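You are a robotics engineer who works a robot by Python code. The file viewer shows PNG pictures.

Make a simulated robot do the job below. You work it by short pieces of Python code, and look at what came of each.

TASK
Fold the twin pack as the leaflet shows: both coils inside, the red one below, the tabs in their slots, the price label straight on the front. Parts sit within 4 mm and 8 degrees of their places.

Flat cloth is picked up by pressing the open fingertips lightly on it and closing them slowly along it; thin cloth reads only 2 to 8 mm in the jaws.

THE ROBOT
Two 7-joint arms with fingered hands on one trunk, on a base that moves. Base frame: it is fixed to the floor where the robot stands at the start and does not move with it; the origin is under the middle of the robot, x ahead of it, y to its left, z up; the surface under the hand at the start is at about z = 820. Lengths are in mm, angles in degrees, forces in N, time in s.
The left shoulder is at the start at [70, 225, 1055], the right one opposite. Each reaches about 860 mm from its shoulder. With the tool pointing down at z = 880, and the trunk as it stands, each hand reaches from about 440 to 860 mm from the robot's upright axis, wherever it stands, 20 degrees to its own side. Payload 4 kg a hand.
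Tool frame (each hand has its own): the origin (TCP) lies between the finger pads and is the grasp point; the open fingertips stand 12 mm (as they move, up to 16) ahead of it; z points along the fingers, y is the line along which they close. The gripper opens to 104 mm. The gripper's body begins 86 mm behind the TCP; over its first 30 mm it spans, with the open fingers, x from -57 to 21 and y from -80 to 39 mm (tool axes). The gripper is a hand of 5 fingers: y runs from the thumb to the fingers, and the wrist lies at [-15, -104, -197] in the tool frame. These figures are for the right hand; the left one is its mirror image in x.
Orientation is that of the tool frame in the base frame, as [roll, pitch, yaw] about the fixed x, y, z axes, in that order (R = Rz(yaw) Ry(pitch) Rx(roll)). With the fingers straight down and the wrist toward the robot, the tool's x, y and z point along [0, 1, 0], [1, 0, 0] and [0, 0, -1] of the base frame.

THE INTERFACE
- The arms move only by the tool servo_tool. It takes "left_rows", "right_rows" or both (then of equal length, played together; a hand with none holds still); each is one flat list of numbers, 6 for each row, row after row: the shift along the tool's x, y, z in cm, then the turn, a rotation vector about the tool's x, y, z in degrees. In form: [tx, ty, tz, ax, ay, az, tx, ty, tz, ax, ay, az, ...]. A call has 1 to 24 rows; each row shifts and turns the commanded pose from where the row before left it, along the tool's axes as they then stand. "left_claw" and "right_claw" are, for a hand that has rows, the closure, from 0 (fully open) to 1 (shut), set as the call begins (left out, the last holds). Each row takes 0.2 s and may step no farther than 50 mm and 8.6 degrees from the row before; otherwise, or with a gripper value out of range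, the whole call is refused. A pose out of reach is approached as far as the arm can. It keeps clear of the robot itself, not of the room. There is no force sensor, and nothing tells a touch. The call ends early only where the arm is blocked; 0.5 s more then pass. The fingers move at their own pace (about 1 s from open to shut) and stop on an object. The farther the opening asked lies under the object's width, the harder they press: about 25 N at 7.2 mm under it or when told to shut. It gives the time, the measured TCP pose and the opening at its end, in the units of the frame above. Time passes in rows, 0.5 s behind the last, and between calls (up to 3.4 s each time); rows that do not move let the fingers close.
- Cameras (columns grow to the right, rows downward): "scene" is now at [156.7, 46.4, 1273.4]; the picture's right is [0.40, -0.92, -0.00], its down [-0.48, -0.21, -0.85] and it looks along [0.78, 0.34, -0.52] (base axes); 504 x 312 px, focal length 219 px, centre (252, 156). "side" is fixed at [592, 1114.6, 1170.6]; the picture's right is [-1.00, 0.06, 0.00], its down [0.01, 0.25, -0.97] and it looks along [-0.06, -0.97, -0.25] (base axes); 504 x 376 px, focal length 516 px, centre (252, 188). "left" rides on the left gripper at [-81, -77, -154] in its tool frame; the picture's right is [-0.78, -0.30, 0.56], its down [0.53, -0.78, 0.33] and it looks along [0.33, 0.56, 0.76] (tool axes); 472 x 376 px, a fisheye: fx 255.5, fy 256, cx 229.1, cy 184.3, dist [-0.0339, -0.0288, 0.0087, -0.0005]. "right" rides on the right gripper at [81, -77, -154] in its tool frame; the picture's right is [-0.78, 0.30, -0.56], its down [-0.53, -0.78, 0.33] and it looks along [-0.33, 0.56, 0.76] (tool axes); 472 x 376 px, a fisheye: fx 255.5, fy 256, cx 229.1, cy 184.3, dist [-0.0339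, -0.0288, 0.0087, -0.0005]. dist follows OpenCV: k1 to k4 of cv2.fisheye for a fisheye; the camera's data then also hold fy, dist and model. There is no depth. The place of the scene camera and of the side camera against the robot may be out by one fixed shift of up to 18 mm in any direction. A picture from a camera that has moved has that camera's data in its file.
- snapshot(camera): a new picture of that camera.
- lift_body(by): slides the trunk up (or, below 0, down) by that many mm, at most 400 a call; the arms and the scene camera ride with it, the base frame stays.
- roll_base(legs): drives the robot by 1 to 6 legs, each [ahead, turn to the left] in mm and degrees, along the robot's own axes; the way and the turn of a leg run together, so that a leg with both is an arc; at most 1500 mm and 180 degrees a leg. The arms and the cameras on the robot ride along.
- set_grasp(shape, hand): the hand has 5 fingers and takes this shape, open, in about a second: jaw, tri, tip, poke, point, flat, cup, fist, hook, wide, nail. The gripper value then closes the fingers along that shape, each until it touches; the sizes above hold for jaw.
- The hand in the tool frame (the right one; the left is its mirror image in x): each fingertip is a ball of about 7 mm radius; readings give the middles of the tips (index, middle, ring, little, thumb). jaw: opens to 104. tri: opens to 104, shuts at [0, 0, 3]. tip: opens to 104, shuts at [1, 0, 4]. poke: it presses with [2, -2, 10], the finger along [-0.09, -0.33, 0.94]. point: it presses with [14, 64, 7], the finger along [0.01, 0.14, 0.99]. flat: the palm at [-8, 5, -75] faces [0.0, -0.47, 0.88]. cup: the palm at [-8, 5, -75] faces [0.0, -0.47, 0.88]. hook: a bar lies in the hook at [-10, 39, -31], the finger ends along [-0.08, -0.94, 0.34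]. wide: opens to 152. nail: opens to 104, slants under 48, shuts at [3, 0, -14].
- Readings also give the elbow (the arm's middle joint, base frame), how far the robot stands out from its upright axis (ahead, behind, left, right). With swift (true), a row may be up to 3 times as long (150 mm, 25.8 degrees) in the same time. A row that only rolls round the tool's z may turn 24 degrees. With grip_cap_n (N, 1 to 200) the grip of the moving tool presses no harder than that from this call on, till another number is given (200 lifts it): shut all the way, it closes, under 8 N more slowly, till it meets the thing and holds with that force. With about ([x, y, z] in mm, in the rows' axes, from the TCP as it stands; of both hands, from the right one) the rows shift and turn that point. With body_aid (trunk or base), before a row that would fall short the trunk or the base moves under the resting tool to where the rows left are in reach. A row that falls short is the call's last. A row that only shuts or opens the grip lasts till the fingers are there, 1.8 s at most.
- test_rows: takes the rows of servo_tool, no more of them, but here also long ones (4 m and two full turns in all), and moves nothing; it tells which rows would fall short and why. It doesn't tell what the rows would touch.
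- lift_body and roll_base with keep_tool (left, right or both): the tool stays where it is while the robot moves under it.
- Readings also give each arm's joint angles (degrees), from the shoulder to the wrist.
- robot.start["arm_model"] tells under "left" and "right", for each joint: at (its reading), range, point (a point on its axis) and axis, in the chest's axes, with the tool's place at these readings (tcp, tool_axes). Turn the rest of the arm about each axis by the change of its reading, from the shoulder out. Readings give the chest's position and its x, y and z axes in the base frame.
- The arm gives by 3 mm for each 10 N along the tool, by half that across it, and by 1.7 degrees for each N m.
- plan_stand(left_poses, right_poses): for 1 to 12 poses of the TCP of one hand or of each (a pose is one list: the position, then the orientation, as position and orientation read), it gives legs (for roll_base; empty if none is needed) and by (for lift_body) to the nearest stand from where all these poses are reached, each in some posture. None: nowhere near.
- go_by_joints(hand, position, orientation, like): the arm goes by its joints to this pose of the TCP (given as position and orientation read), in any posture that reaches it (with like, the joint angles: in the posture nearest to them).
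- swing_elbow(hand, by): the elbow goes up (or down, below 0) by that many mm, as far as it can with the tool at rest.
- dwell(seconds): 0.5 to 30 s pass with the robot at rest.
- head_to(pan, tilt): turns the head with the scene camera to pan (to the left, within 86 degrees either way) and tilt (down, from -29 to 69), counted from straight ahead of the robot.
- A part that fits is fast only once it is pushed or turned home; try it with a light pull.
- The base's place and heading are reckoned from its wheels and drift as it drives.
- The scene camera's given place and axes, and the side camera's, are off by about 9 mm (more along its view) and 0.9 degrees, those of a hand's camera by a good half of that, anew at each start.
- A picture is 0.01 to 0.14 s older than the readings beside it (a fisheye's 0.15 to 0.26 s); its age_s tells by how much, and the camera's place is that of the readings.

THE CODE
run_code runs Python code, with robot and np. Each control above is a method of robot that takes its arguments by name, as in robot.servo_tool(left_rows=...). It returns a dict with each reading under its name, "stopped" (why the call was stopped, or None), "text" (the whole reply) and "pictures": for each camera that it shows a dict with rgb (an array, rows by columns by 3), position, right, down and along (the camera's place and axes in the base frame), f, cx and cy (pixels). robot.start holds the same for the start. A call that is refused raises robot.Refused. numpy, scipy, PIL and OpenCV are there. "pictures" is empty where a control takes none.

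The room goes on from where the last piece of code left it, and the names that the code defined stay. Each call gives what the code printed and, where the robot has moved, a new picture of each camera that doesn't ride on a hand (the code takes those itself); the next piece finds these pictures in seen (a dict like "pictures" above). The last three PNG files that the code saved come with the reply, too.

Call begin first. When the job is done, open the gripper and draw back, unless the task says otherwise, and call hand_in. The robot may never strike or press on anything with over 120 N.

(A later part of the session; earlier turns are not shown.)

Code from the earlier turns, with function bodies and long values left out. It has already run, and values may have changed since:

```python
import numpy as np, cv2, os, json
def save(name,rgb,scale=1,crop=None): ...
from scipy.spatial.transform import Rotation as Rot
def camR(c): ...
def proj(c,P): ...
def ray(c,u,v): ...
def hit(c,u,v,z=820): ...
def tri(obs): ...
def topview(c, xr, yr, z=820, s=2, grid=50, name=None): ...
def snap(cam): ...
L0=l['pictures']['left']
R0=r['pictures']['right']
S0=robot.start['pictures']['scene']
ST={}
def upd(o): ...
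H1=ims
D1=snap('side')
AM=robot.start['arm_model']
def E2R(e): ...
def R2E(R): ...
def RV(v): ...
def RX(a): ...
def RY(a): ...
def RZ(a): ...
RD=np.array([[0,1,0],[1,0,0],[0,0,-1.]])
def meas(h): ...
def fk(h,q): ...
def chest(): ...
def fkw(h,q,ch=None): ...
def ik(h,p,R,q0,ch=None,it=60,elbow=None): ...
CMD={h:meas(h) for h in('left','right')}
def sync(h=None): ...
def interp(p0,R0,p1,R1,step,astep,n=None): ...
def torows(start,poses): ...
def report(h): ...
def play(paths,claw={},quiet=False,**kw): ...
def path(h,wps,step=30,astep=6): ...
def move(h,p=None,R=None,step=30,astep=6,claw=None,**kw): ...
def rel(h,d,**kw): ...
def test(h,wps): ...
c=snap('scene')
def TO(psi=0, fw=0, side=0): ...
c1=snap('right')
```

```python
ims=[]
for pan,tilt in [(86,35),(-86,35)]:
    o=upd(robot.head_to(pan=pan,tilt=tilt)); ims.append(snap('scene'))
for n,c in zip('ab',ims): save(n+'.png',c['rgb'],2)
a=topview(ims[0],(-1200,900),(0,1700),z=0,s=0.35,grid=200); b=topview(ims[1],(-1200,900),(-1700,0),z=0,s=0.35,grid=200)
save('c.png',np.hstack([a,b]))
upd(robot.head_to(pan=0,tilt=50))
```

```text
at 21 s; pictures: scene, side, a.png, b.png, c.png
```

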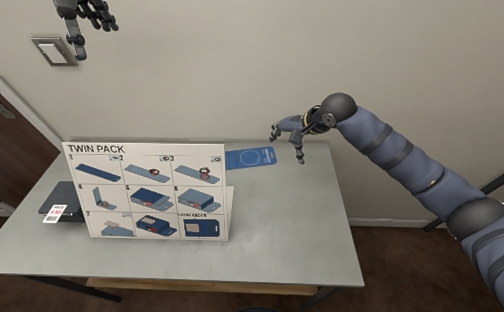

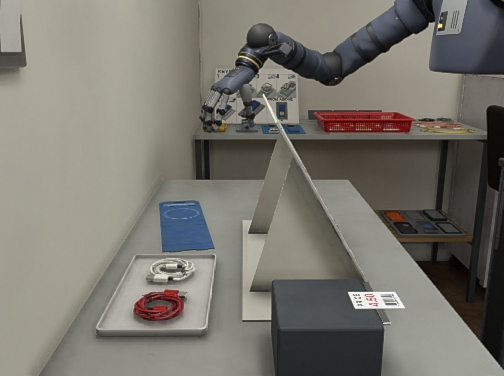

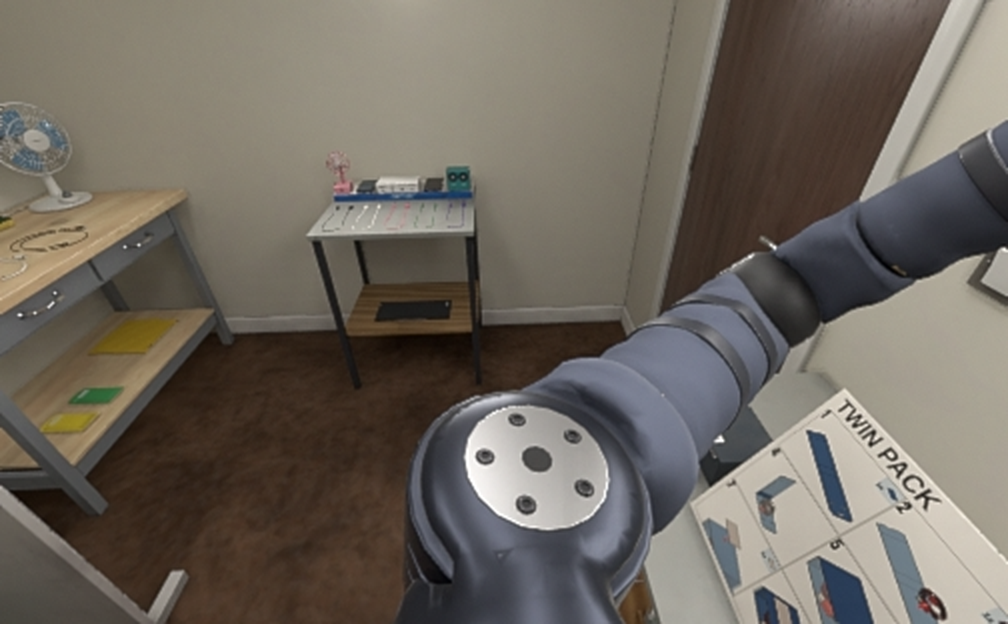

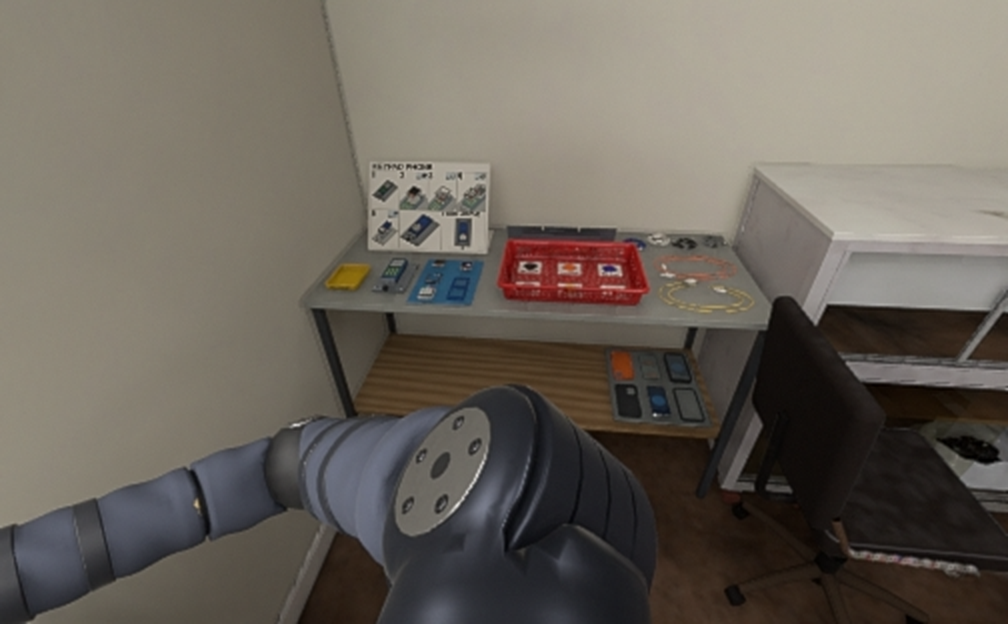

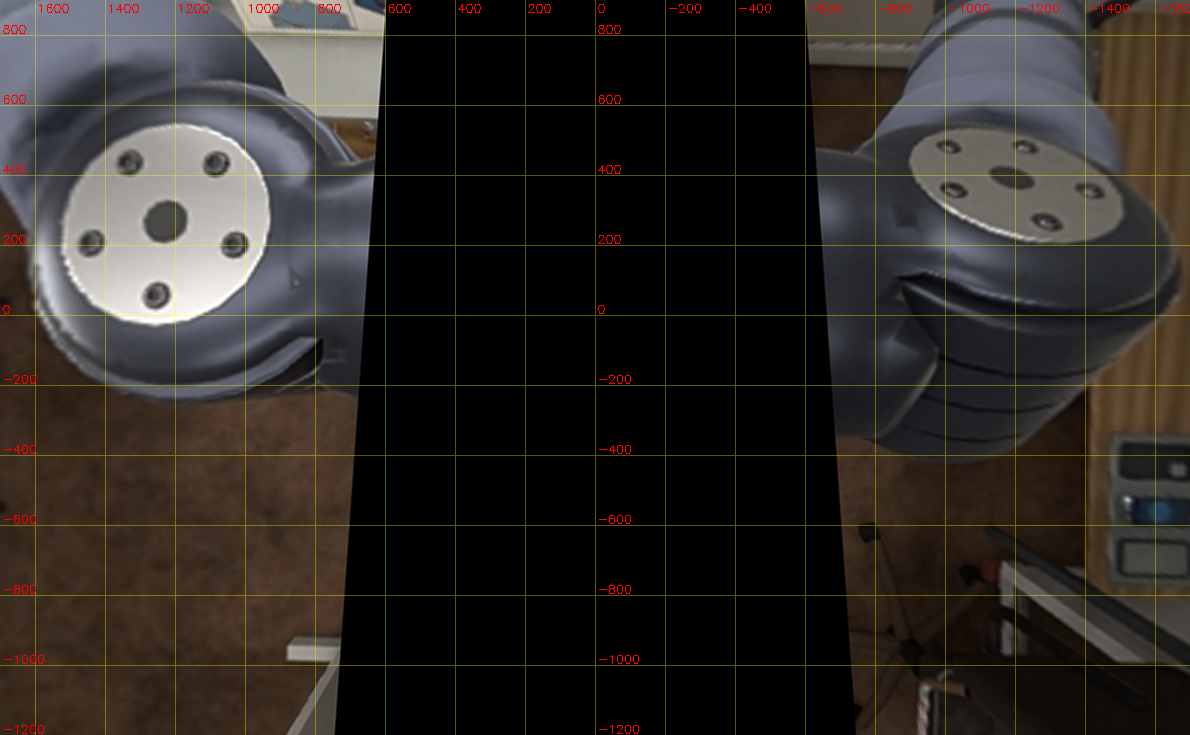

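```python
move('right',[580,-90,1080],TO(40))
upd(robot.lift_body(by=-100)); sync(); report('right'); report('left')
VR=[(c1,)]
VR=[c1]
for p,R in [([660,-50,890],TO(30)),([690,-60,870],TO(0)),([670,0,880],TO(55))]:
    move('right',p,R); robot.dwell(seconds=0.5); VR.append(snap('right'))
for n,c in zip('abc',VR[1:]): save(n+'.png',c['rgb'],2)
```

```text
right p [ 579.5  -89.8 1077. ] err [-0.5  0.2 -3. ] rot [-0.1  0.   0.2] w 104.0 q [ 55.9  30.5 -47.2  99.6  55.4 -79.2  10.4] el [ 318.6 -379.1 1151. ] stop None
right p [578.5 -89.  979.7] err [0. 0. 0.] rot [0. 0. 0.] w 104.0 q [ 55.5  30.3 -47.   99.6  55.1 -79.2  10.3] el [ 320.2 -378.9 1050.3] stop None
left p [ 552.   278.7 1228.9] err [0. 0. 0.] rot [0. 0. 0.] w 103.7 q [  80.6   41.5  -31.6   99.7   58.2 -115.1   33.4] el [ 324.7  436.2 1180.8] stop None
right p [661.1 -50.8 888.9] err [ 1.1 -0.8 -1.1] rot [-0.1  0.3 -0.3] w 104.0 q [ 55.   16.9 -51.7  74.5  42.3 -66.6  12.4] el [ 338.4 -304.6 1031.4] stop None
right p [691.8 -59.6 868.5] err [ 1.8  0.4 -1.5] rot [-0.1  0.2 -0.1] w 104.0 q [ 54.5   9.7 -51.3  67.   20.6 -72.3  42.5] el [ 343.  -264.5 1027.1] stop None
right p [671.7  -1.4 877.6] err [ 1.7 -1.4 -2.4] rot [ 0.1 -0.1 -0.3] w 104.0 q [ 60.    8.7 -51.8  56.7  60.6 -62.5 -22.4] el [ 362.5 -257.5 1052.3] stop None
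at 31 s; pictures: scene, side, a.png, b.png, c.png
```

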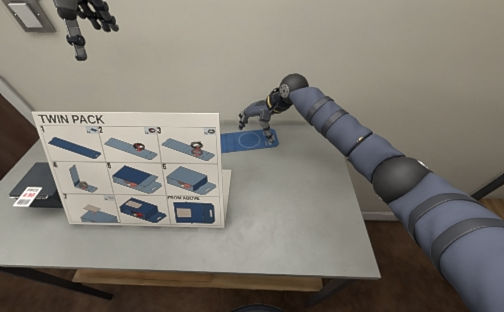

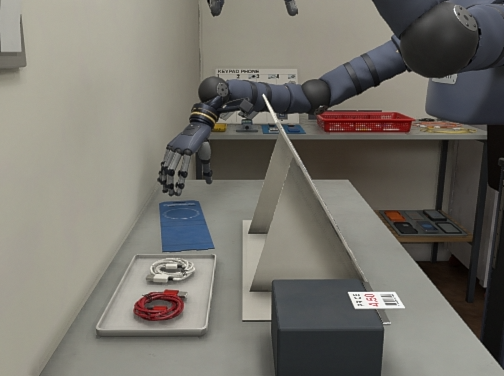

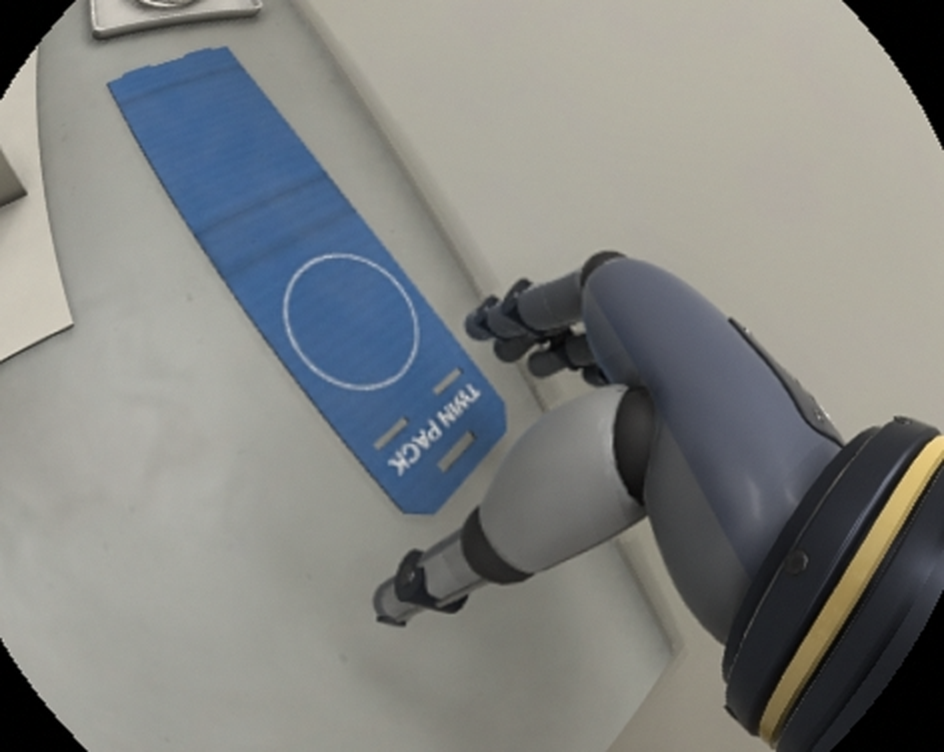

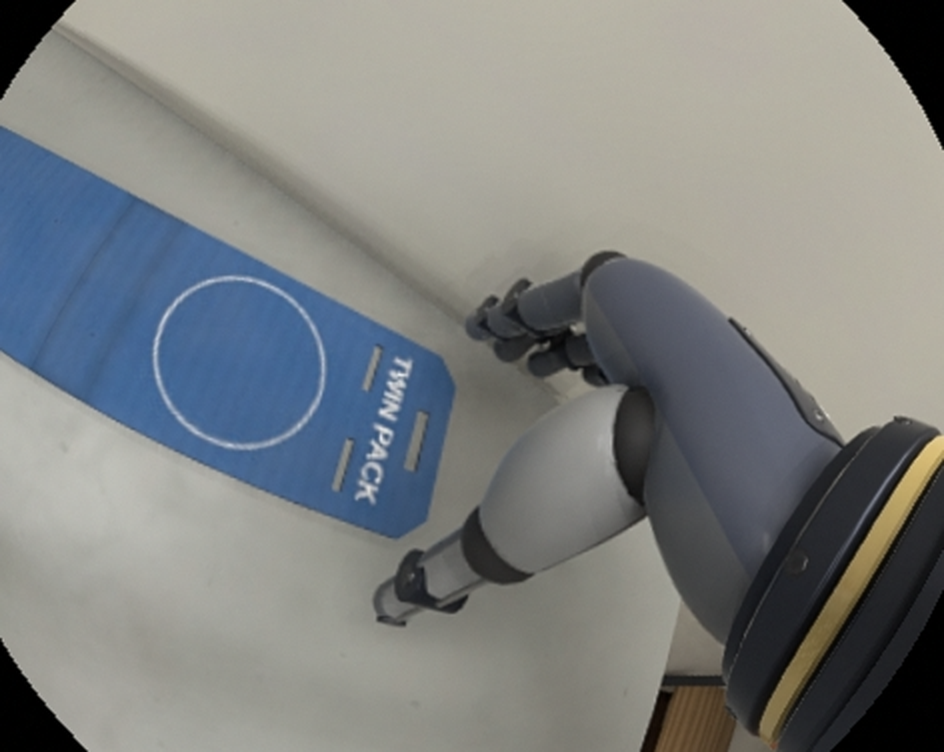

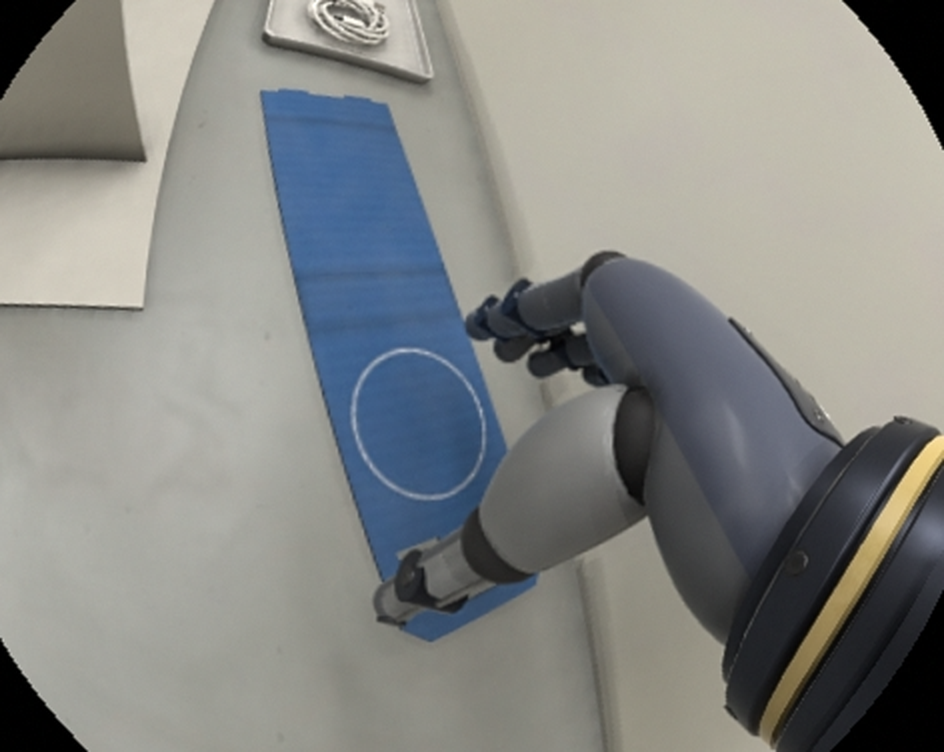

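```python
ims=[topview(c,(610,790),(-100,280),z=821,s=2) for c in VR+[R0,L0]]
save('a.png',np.vstack([np.hstack(ims[0:2]),np.hstack(ims[2:4]),np.hstack(ims[4:6])]))
```

```text
at 31 s; pictures: a.png
```

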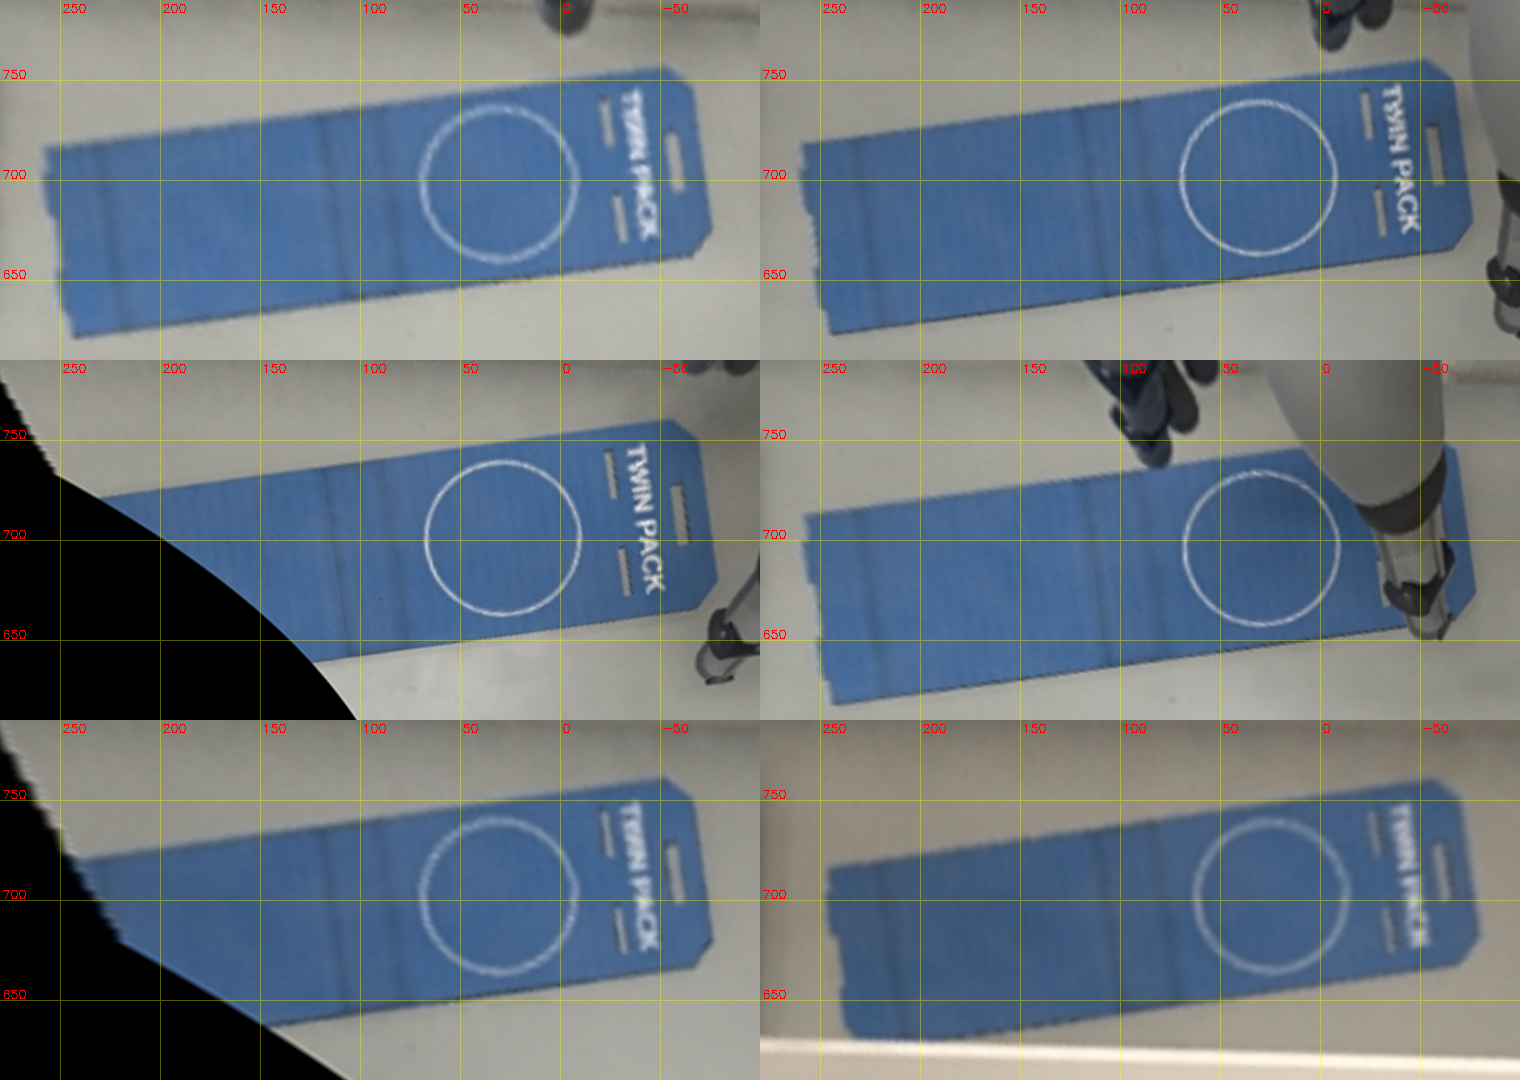

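```python
move('right',[691,28,860],TO(45),claw=0.33)
print(ST['right_fingertips'])
move('right',[691,28,842],step=6)
for z in np.arange(840,829,-1.5):
    move('right',[691,28,z],quiet=True)
    print(z,meas('right')[0],meas('right')[0]-CMD['right'][0],np.array(ST['right_fingertips'])[[0,1,4]].ravel(),ST['stopped'])
c=snap('right'); save('a.png',c['rgb'],2)
```

```text
right p [691.1  27.  859.3] err [ 0.1 -1.  -0.7] rot [ 0.2  0.1 -0.2] w 62.8 q [ 61.    2.3 -53.3  47.9  53.  -56.6 -12.3] el [ 367.2 -221.7 1055.1] stop None
[[5.2, 39.2, 4.2], [-11.0, 42.5, 3.4], [-26.8, 43.2, -0.5], [-42.4, 44.5, -13.4], [1.0, -32.8, 2.7]]
right p [691.9  27.2 840.2] err [ 0.9 -0.8 -1.8] rot [ 0.2  0.1 -0.2] w 68.8 q [ 60.    1.3 -53.2  45.   53.1 -54.1 -14.4] el [ 361.1 -215.5 1050.2] stop None
840.0 [694.   27.8 838.7] [ 3.  -0.2 -1.3] [  5.1  42.3   3.8 -11.   42.5   3.4   0.  -42.9   3. ] None
838.5 [692.8  27.8 837.8] [ 1.8 -0.2 -0.7] [  5.1  42.3   3.8 -11.   42.5   3.4   0.  -42.9   3. ] None
837.0 [691.7  27.2 836.3] [ 0.7 -0.8 -0.7] [  5.1  42.3   3.8 -11.   42.5   3.4   0.  -42.9   3. ] None
835.5 [692.8  27.2 834.5] [ 1.8 -0.8 -1. ] [  5.1  42.3   3.8 -11.   42.5   3.4   0.  -42.9   3. ] None
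834.0 [692.9  27.4 834.2] [ 1.9 -0.6  0.2] [  5.1  42.3   3.8 -11.   42.5   3.4   0.  -42.9   3. ] None
832.5 [692.9  27.7 834. ] [ 1.9 -0.3  1.5] [  5.1  42.3   3.8 -11.   42.5   3.4   0.  -42.9   3. ] None
831.0 [692.8  27.9 833.9] [ 1.8 -0.1  2.9] [  5.1  42.3   3.8 -10.9  41.4   4.4   0.  -42.9   3. ] None
829.5 [692.9  27.9 833.9] [ 1.9 -0.1  4.4] [  5.1  42.3   3.8 -10.9  41.4   4.4   0.  -42.9   3. ] None
at 37 s; pictures: scene, side, a.png
```

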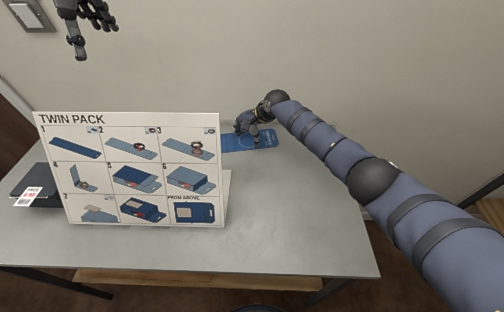

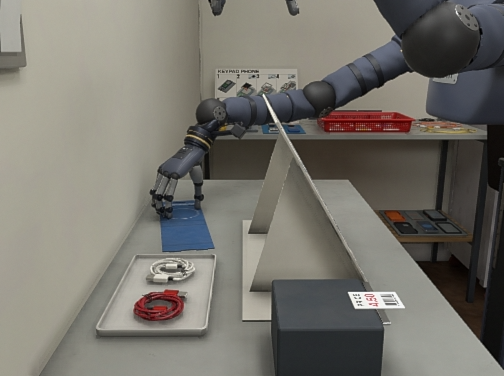

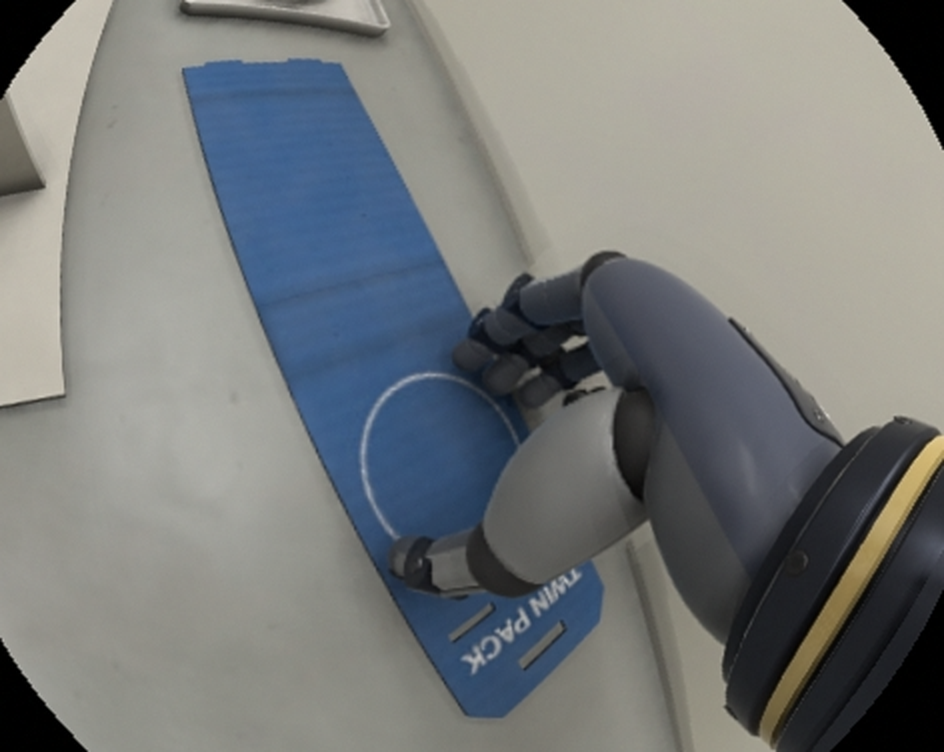

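```python
move('right',[691,28,832.3])
move('right',[686,-2,832.3],step=4)
c=snap('right'); save('a.png',c['rgb'],2)
topview(c,(600,800),(-120,280),z=822,s=3,name='b.png')
```

```text
right p [692.6  26.9 833.8] err [ 1.6 -1.1  1.5] rot [-0.  -0.1 -0.2] w 64.8 q [ 59.6   0.9 -53.1  43.9  53.  -53.3 -15.1] el [ 361.1 -213.9 1048.4] stop None
right p [686.8  -1.1 832.8] err [0.8 0.9 0.5] rot [ 0.1 -0.2 -0.2] w 66.5 q [ 57.5   5.8 -52.2  50.2  53.5 -55.  -15. ] el [ 355.2 -242.4 1036.8] stop None
at 40 s; pictures: scene, side, a.png, b.png
```

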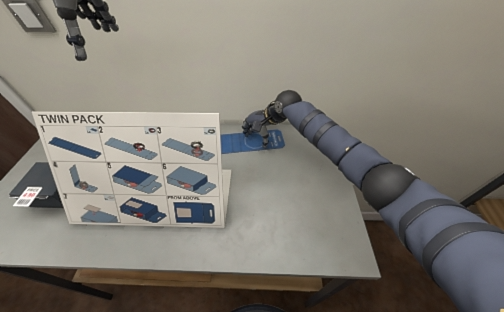

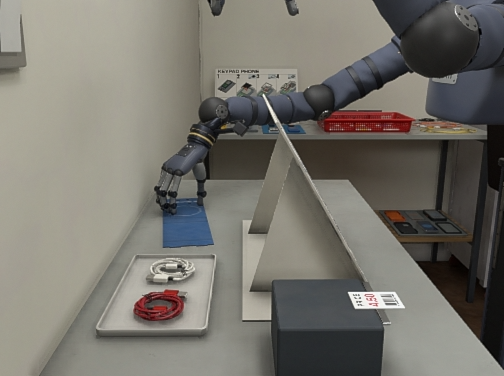

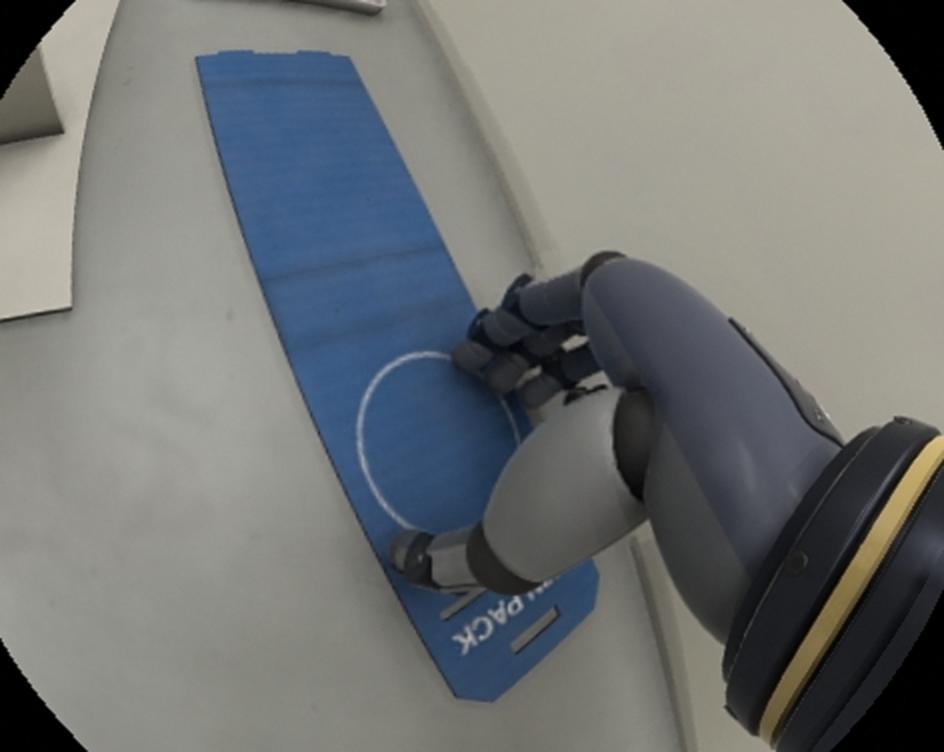

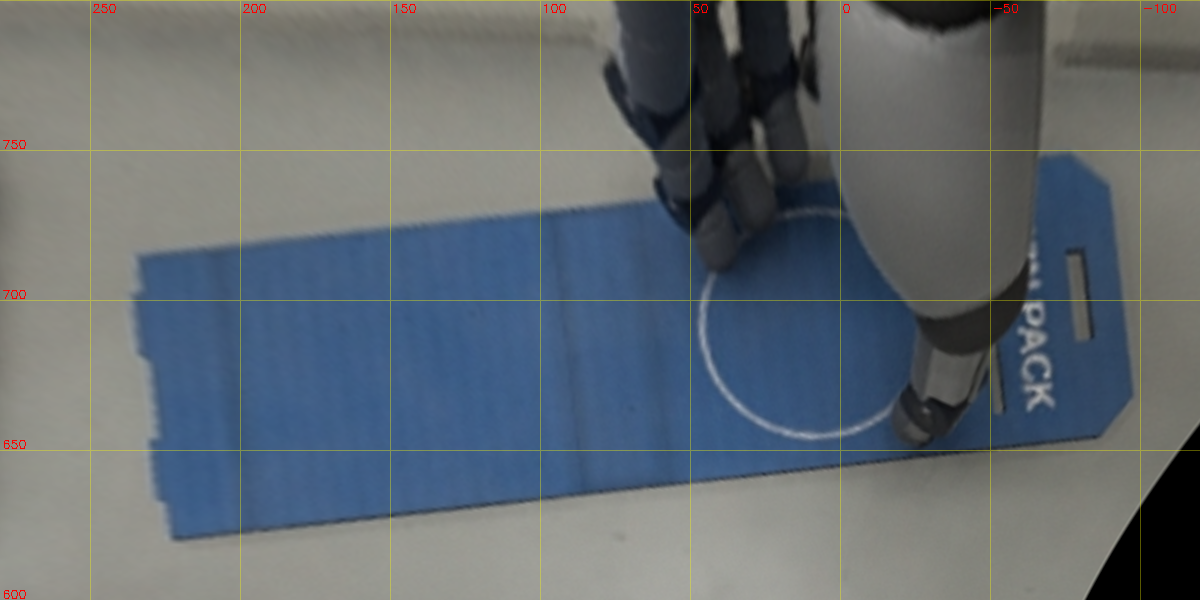

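```python
print('foot corner',hit(c,71/2,308/2,823),hit(c,0,320/2,823))
move('right',[686,-2,831.5])
move('right',[665,-180,831.5],TO(41),step=7)
c=snap('right'); save('a.png',c['rgb'],2)
topview(c,(450,800),(-330,150),z=822,s=2.4,name='b.png')
```

```text
foot corner [562.   85.3 823. ] [531.8  86.5 823. ]
right p [686.9  -1.1 832.8] err [0.9 0.9 1.3] rot [ 0.2 -0.2 -0. ] w 66.5 q [ 57.5   5.8 -52.2  50.1  53.5 -54.9 -15.1] el [ 355.2 -242.4 1036.8] stop None
right p [ 666.5 -179.6  834.6] err [1.5 0.4 3.1] rot [ 0.3 -0.2 -0.2] w 66.5 q [ 49.7  28.4 -46.1  66.8  62.4 -58.1 -20.7] el [ 306.3 -367.4 1026. ] stop None
at 46 s; pictures: scene, side, a.png, b.png
```

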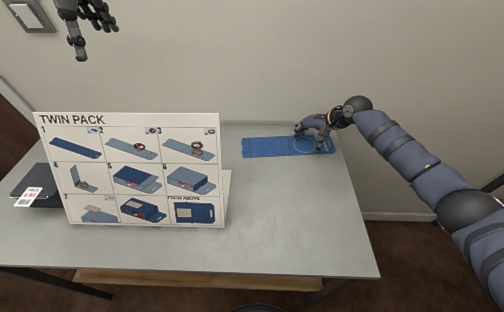

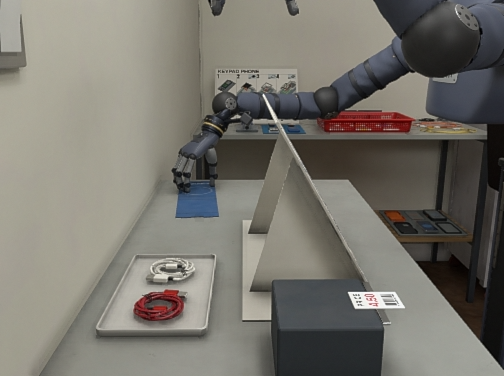

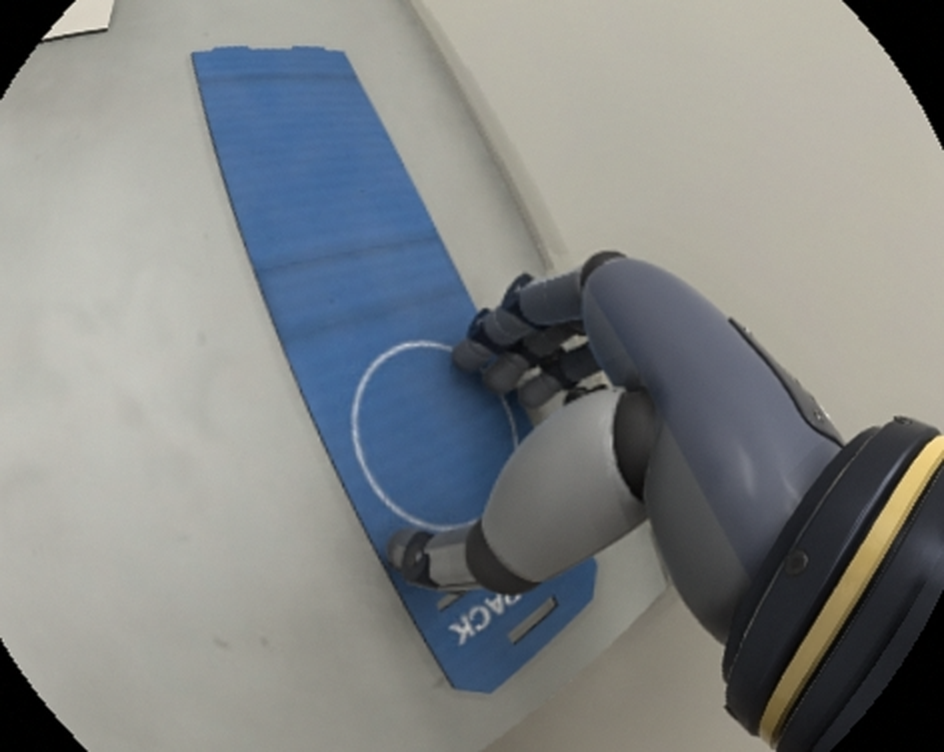

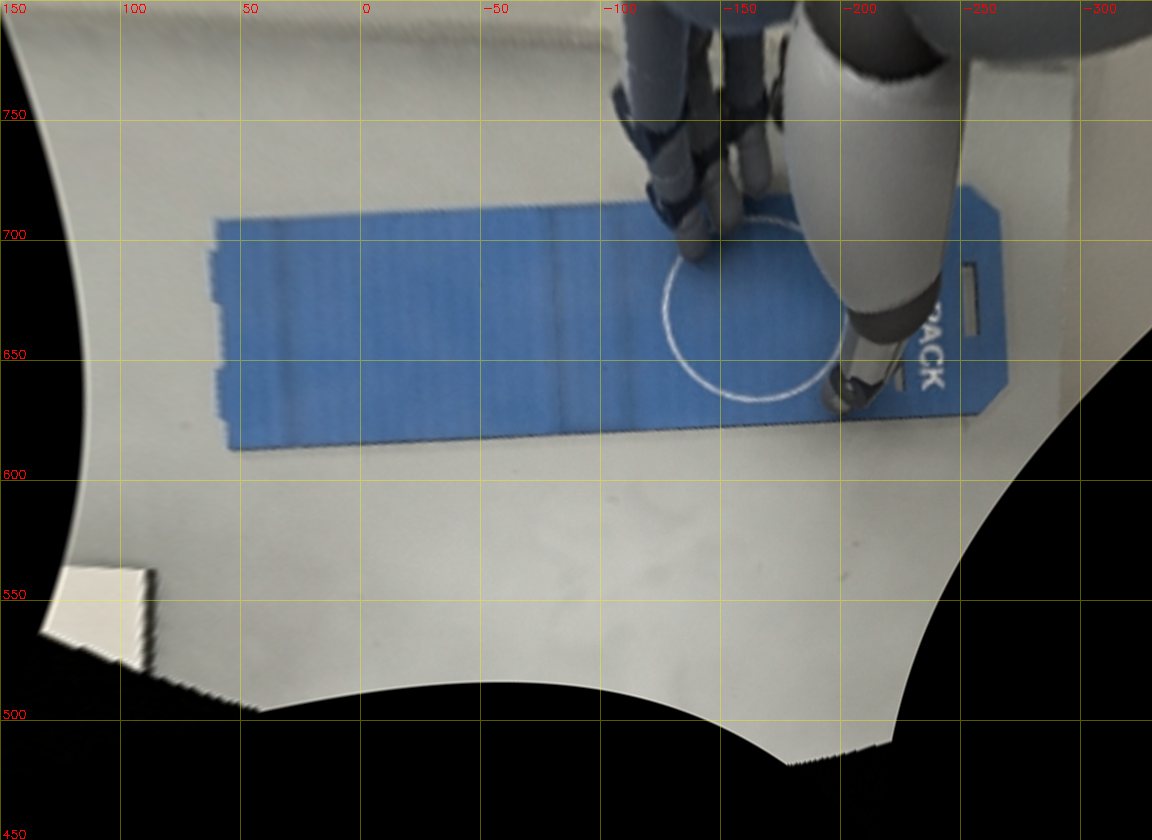

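```python
move('right',[520,-178,832],TO(37),step=7)
move('right',[520,-178,870],step=10)
VB=[]
c=snap('right'); VB.append(c)
topview(c,(400,650),(-330,150),z=822,s=2.4,name='b.png')
for p,R in [([540,-220,880],TO(0)),([540,-120,880],TO(-25)),([520,-220,880],TO(75)),([520,-200,940],TO(100)),([560,-150,900],TO(20,-15)),([470,-200,880],TO(30,20)),([520,-130,900],TO(60,0,0))]:
    test('right',[(p,R)])
```

```text
right p [ 522.1 -179.4  832.6] err [ 2.1 -1.4  0.6] rot [-0.1 -0.5 -0.1] w 67.7 q [ 31.6  45.7 -45.1 106.2  49.4 -59.1   6.7] el [ 208.6 -450.3 1009.5] stop None
right p [ 520.9 -178.9  869.4] err [ 0.9 -0.9 -0.6] rot [-0.1 -0.1  0. ] w 68.7 q [ 34.6  46.7 -43.8 109.5  51.9 -64.    8.3] el [ 216.1 -454.1 1019.3] stop None
every row is in reach
right fingertips at the last pose, as now bent (base frame): [[583.0, -215.0, 874.0], [583.0, -232.0, 874.0], [584.0, -248.0, 878.0], [584.0, -263.0, 890.0], [499.0, -221.0, 875.0]]
every row is in reach
right fingertips at the last pose, as now bent (base frame): [[581.0, -133.0, 874.0], [574.0, -148.0, 874.0], [568.0, -163.0, 878.0], [562.0, -177.0, 890.0], [503.0, -103.0, 876.0]]
every row is in reach
right fingertips at the last pose, as now bent (base frame): [[526.0, -178.0, 874.0], [542.0, -183.0, 874.0], [558.0, -186.0, 878.0], [572.0, -190.0, 890.0], [510.0, -261.0, 875.0]]
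every row is in reach
right fingertips at the last pose, as now bent (base frame): [[508.0, -160.0, 934.0], [524.0, -157.0, 934.0], [540.0, -154.0, 938.0], [555.0, -151.0, 950.0], [528.0, -242.0, 935.0]]
every row is in reach
right fingertips at the last pose, as now bent (base frame): [[596.0, -131.0, 884.0], [602.0, -147.0, 884.0], [609.0, -162.0, 887.0], [617.0, -175.0, 899.0], [522.0, -165.0, 906.0]]
every row is in reach
right fingertips at the last pose, as now bent (base frame): [[503.0, -175.0, 889.0], [512.0, -190.0, 889.0], [519.0, -204.0, 893.0], [523.0, -219.0, 904.0], [437.0, -220.0, 861.0]]
every row is in reach
right fingertips at the last pose, as now bent (base frame): [[537.0, -91.0, 895.0], [551.0, -100.0, 894.0], [566.0, -107.0, 898.0], [579.0, -114.0, 910.0], [500.0, -167.0, 895.0]]
at 52 s; pictures: scene, side, b.png
```

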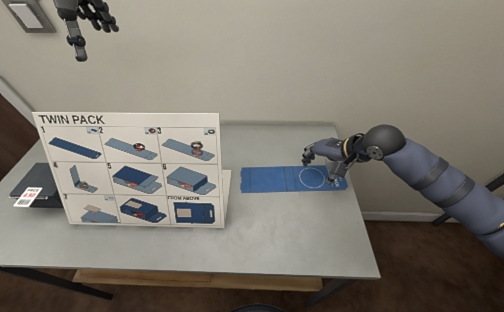

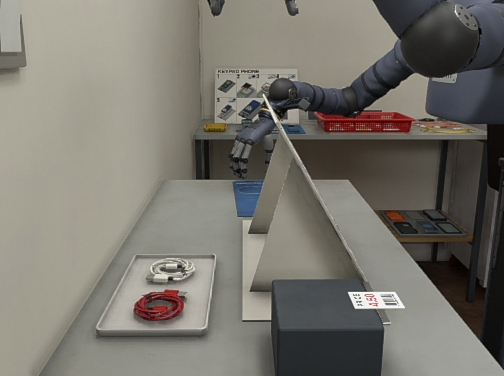

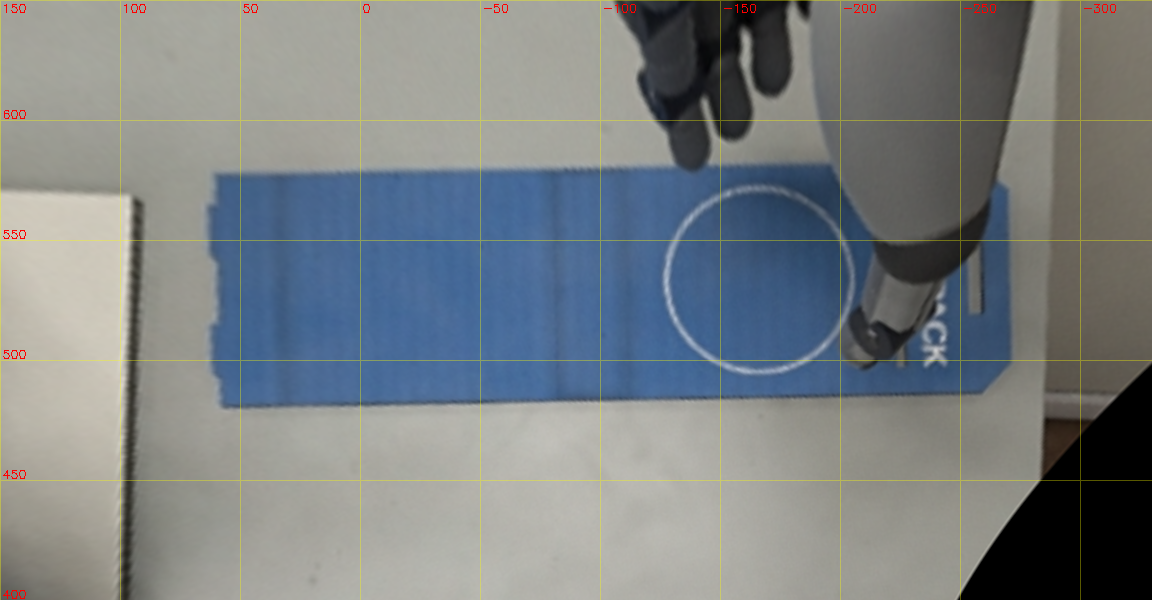

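```python
def shot(h):
    upd(robot.dwell(seconds=0.5)); c=dict(snap(h)); c['tool']=meas(h); c['hand']=h; c['tips']=np.array(ST[h+'_fingertips']); return c
VB=[]
for p,R in [([540,-260,880],TO(0)),([560,-190,880],TO(-30)),([580,-240,900],TO(20,-15)),([470,-250,880],TO(30,20)),([520,-260,900],TO(70)),([540,-250,960],TO(100)),([540,-90,890],TO(30))]:
    move('right',p,R,claw=0,quiet=True); VB.append(shot('right'))
ims=[topview(c,(460,600),(-290,90),z=822,s=2) for c in VB]
save('a.png',np.vstack([np.hstack(ims[0:2]),np.hstack(ims[2:4]),np.hstack(ims[4:6]),np.hstack([ims[6],ims[6]*0])]))
```

```text
at 76 s; pictures: scene, side, a.png
```

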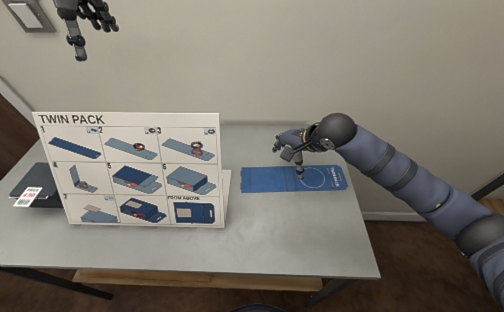

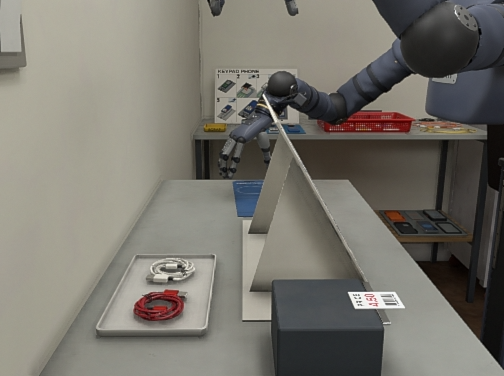

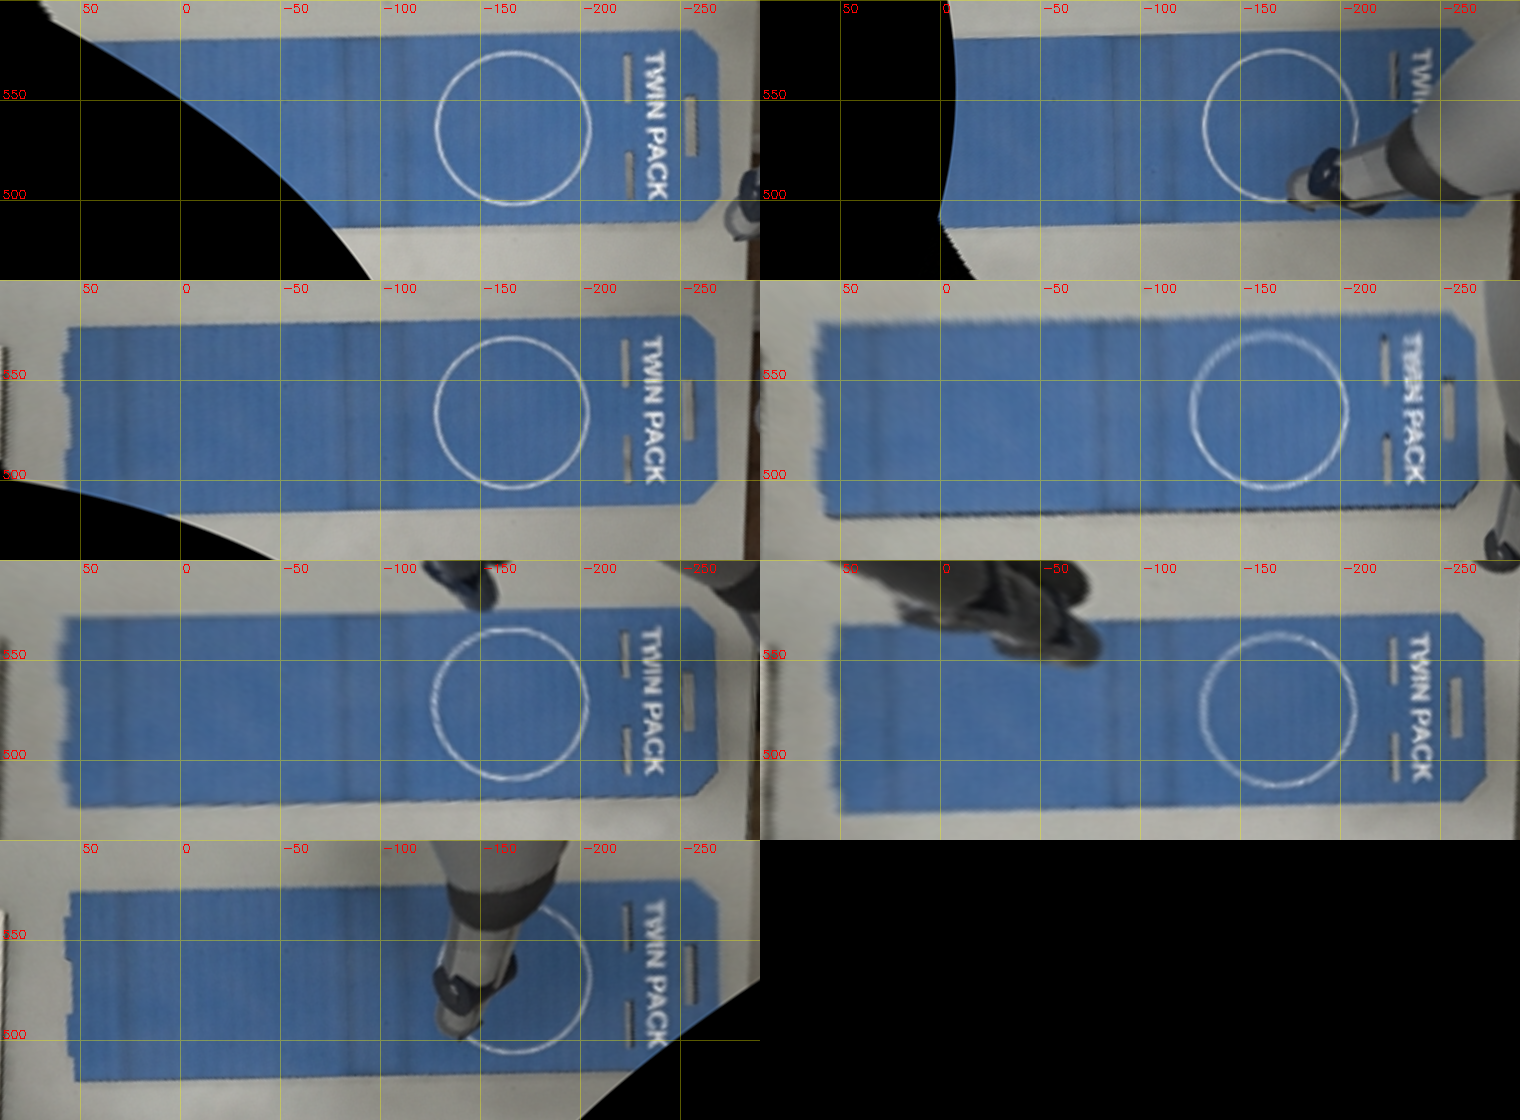

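```python
from scipy.optimize import least_squares
from scipy.ndimage import map_coordinates, gaussian_filter1d
CAL={'left':np.zeros(6),'right':np.zeros(6)}
def corr(c,k=None):
    if k is None: k=CAL[c['hand']]
    R=camR(c); U,_,Vt=np.linalg.svd(R); R=U@Vt
    d=dict(c); d['position']=np.asarray(c['position'])+R@k[:3]; R2=R@RV(k[3:6])
    d['right'],d['down'],d['along']=R2.T
    return d
def bw(pose,ab,z):
    x,y,th=pose[:3]; ca,sa=np.cos(np.radians(th)),np.sin(np.radians(th)); ab=np.asarray(ab,float)
    return np.stack([x+ab[...,0]*ca-ab[...,1]*sa,y+ab[...,0]*sa+ab[...,1]*ca,np.full(ab.shape[:-1],z)],-1)
def wb(pose,P):
    x,y,th=pose[:3]; ca,sa=np.cos(np.radians(th)),np.sin(np.radians(th)); d=np.asarray(P)[...,:2]-[x,y]
    return np.stack([d[...,0]*ca+d[...,1]*sa,-d[...,0]*sa+d[...,1]*ca],-1)
def rays(c,uv):
    uv=np.asarray(uv,float)
    if c.get('model')=='fisheye':
        x=(uv[:,0]-c['cx'])/c['f']; y=(uv[:,1]-c['cy'])/c['fy']; td=np.hypot(x,y); th=td.copy(); k=c['dist']
        for _ in range(8):
            th-=(th*(1+k[0]*th**2+k[1]*th**4+k[2]*th**6+k[3]*th**8)-td)/(1+3*k[0]*th**2+5*k[1]*th**4+7*k[2]*th**6+9*k[3]*th**8)
        s=np.sin(th)/np.maximum(td,1e-9); d=np.stack([x*s,y*s,np.cos(th)],-1)
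    else:
        d=np.stack([(uv[:,0]-c['cx'])/c['f'],(uv[:,1]-c['cy'])/c['f'],np.ones(len(uv))],-1)
    return d@camR(c).T
def hits(c,uv,z):
    d=rays(c,uv); p=np.asarray(c['position'],float)
    return p+d*((z-p[2])/d[:,2])[:,None]
DIM=dict(r=38.,w=47.,h=-103.,f=220.)
def samp(c,P):
    uv=proj(c,P); im=np.asarray(c['rgb']).astype(float)
    v=np.stack([map_coordinates(im[...,i],[uv[...,1],uv[...,0]],order=1,cval=0) for i in range(3)],-1)
    return v,uv
def feats(c,pose,z,rng=10,kinds='rLRhf'):
    out=[]; t=np.arange(-rng,rng+.01,0.25)
    S=[]
    if 'r' in kinds: S+=[('r',DIM['r']*np.array([np.cos(a),np.sin(a)]),np.array([np.cos(a),np.sin(a)])) for a in np.radians(np.arange(0,360,6))]
    top=215 if 'f' in kinds else 45
    for a in np.arange(-85,top,7.):
        if 'L' in kinds: S.append(('L',np.array([a,DIM['w']]),np.array([0,1.])))
        if 'R' in kinds: S.append(('R',np.array([a,-DIM['w']]),np.array([0,-1.])))
    if 'h' in kinds: S+=[('h',np.array([DIM['h'],b]),np.array([-1.,0])) for b in np.arange(-28,29,4.)]
    if 'f' in kinds: S+=[('f',np.array([DIM['f'],b]),np.array([1.,0])) for b in [-42,-6,-3,0,3,6,42]]
    for k,p,n in S:
        tt=t if k!='r' else t[abs(t)<=min(rng,7)]
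        v,uv=samp(c,bw(pose,p+tt[:,None]*n,z))
        if v.sum(-1).min()<60: continue
        blue=v[:,2]-v[:,0]
        if k=='r':
            g=gaussian_filter1d(v[:,0],2); i=np.argmax(g)
            if i<8 or i>len(g)-9 or g[i]-np.median(g)<30 or np.median(blue)<50: continue
            w=np.clip(g-(g[i]+np.median(g))/2,0,None); w[abs(tt-tt[i])>2.5]=0; s=(w*tt).sum()/w.sum()
        else:
            g=-np.gradient(gaussian_filter1d(blue,3)); i=np.argmax(g)
            if i<10 or i>len(g)-11 or blue[max(0,i-14):i-8].mean()<50 or abs(blue[i+9:i+16].mean())>25 or v[i+9:i+16].mean()<110: continue
            w=np.clip(g-g[i]/2,0,None); w[abs(tt-tt[i])>3]=0; s=(w*tt).sum()/w.sum()
        out.append((k,proj(c,bw(pose,p+s*n,z))))
    return out
def resid(c,F,pose,z,D):
    ab=wb(pose,hits(c,np.array([f[1] for f in F]),z)); k=np.array([f[0] for f in F])
    return np.select([k=='r',k=='L',k=='R',k=='h',k=='f'],[np.hypot(ab[:,0],ab[:,1])-D['r'],ab[:,1]-D['w'],-ab[:,1]-D['w'],ab[:,0]-D['h'],ab[:,0]-D['f']])
def fitblank(c,pose,z=822.5,kinds='rLRhf',rngs=(12,6,4)):
    pose=np.array(pose,float)
    for rng in rngs:
        F=feats(c,pose,z,rng,kinds)
        r=least_squares(lambda p:resid(c,F,p,z,DIM),pose,loss='soft_l1',f_scale=0.5); pose=r.x
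    return pose,F,np.sqrt(np.mean(r.fun**2))
FB=[]
for c in VB:
    p,F,e=fitblank(c,[533,-166,91]); FB.append(F); print(p,len(F),round(e,2))
def calib(V,FF,pose0,z0=822.5,fixdim=False):
    n=len(V)
    def f(x):
        k=x[:6]; pose=x[6:9]; z=x[9]; D=DIM if fixdim else dict(r=x[10],w=x[11],h=x[12],f=x[13]); out=[]
        for i,(c,F) in enumerate(zip(V,FF)):
            e=x[14+6*i:20+6*i]
            out+= [resid(corr(corr(c,k),e),F,pose,z,D)/0.6,e[:3]/0.6,e[3:]/0.12]
        out+=[k[:3]/4,k[3:]/0.5,[(z-z0)/0.7],(x[10:14]-[DIM[q] for q in 'rwhf'])/5]
        return np.concatenate(out)
    x0=np.r_[np.zeros(6),pose0,z0,[DIM[q] for q in 'rwhf'],np.zeros(6*n)]
    r=least_squares(f,x0,loss='soft_l1'); return r
r=calib(VB,FB,[533,-166,91]); np.set_printoptions(precision=2)
print(r.x[:14]); print(r.x[14:].reshape(-1,6)); print(np.sqrt(np.diag(np.linalg.inv(r.jac.T@r.jac)))[:14])
```

```text
[ 535.6 -166.4   91. ] 142 0.39
[ 537.  -169.9   91.2] 101 0.28
[ 533.5 -165.4   91.1] 160 0.39
[ 533.6 -165.    91.2] 135 0.62
[ 527.8 -165.    91.1] 139 0.38
[ 524.7 -168.9   91.2] 122 0.26
[ 531.2 -166.    91.2] 87 0.32
[   2.34    6.2     2.37   -0.05   -0.01   -0.09  531.2  -172.34   91.22  822.31   37.19   46.73 -101.45  218.37]
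[[-0.6   0.09  0.48 -0.02 -0.03 -0.02]
 [ 0.24 -0.04 -0.25 -0.05 -0.02  0.08]
 [-0.61  0.13 -0.06 -0.01 -0.08 -0.02]
 [ 0.1   0.03  0.49  0.08  0.    0.01]
 [-0.08  0.58 -0.94  0.01  0.04 -0.04]
 [ 0.37 -0.49  0.03 -0.03  0.05 -0.04]
 [ 0.41 -0.18  0.05  0.03  0.03  0.03]]
[0.71 0.84 1.55 0.14 0.11 0.17 0.6  0.62 0.21 0.68 0.2  0.25 0.55 1.12]
at 76 s; pictures: none, as the robot has not moved
```

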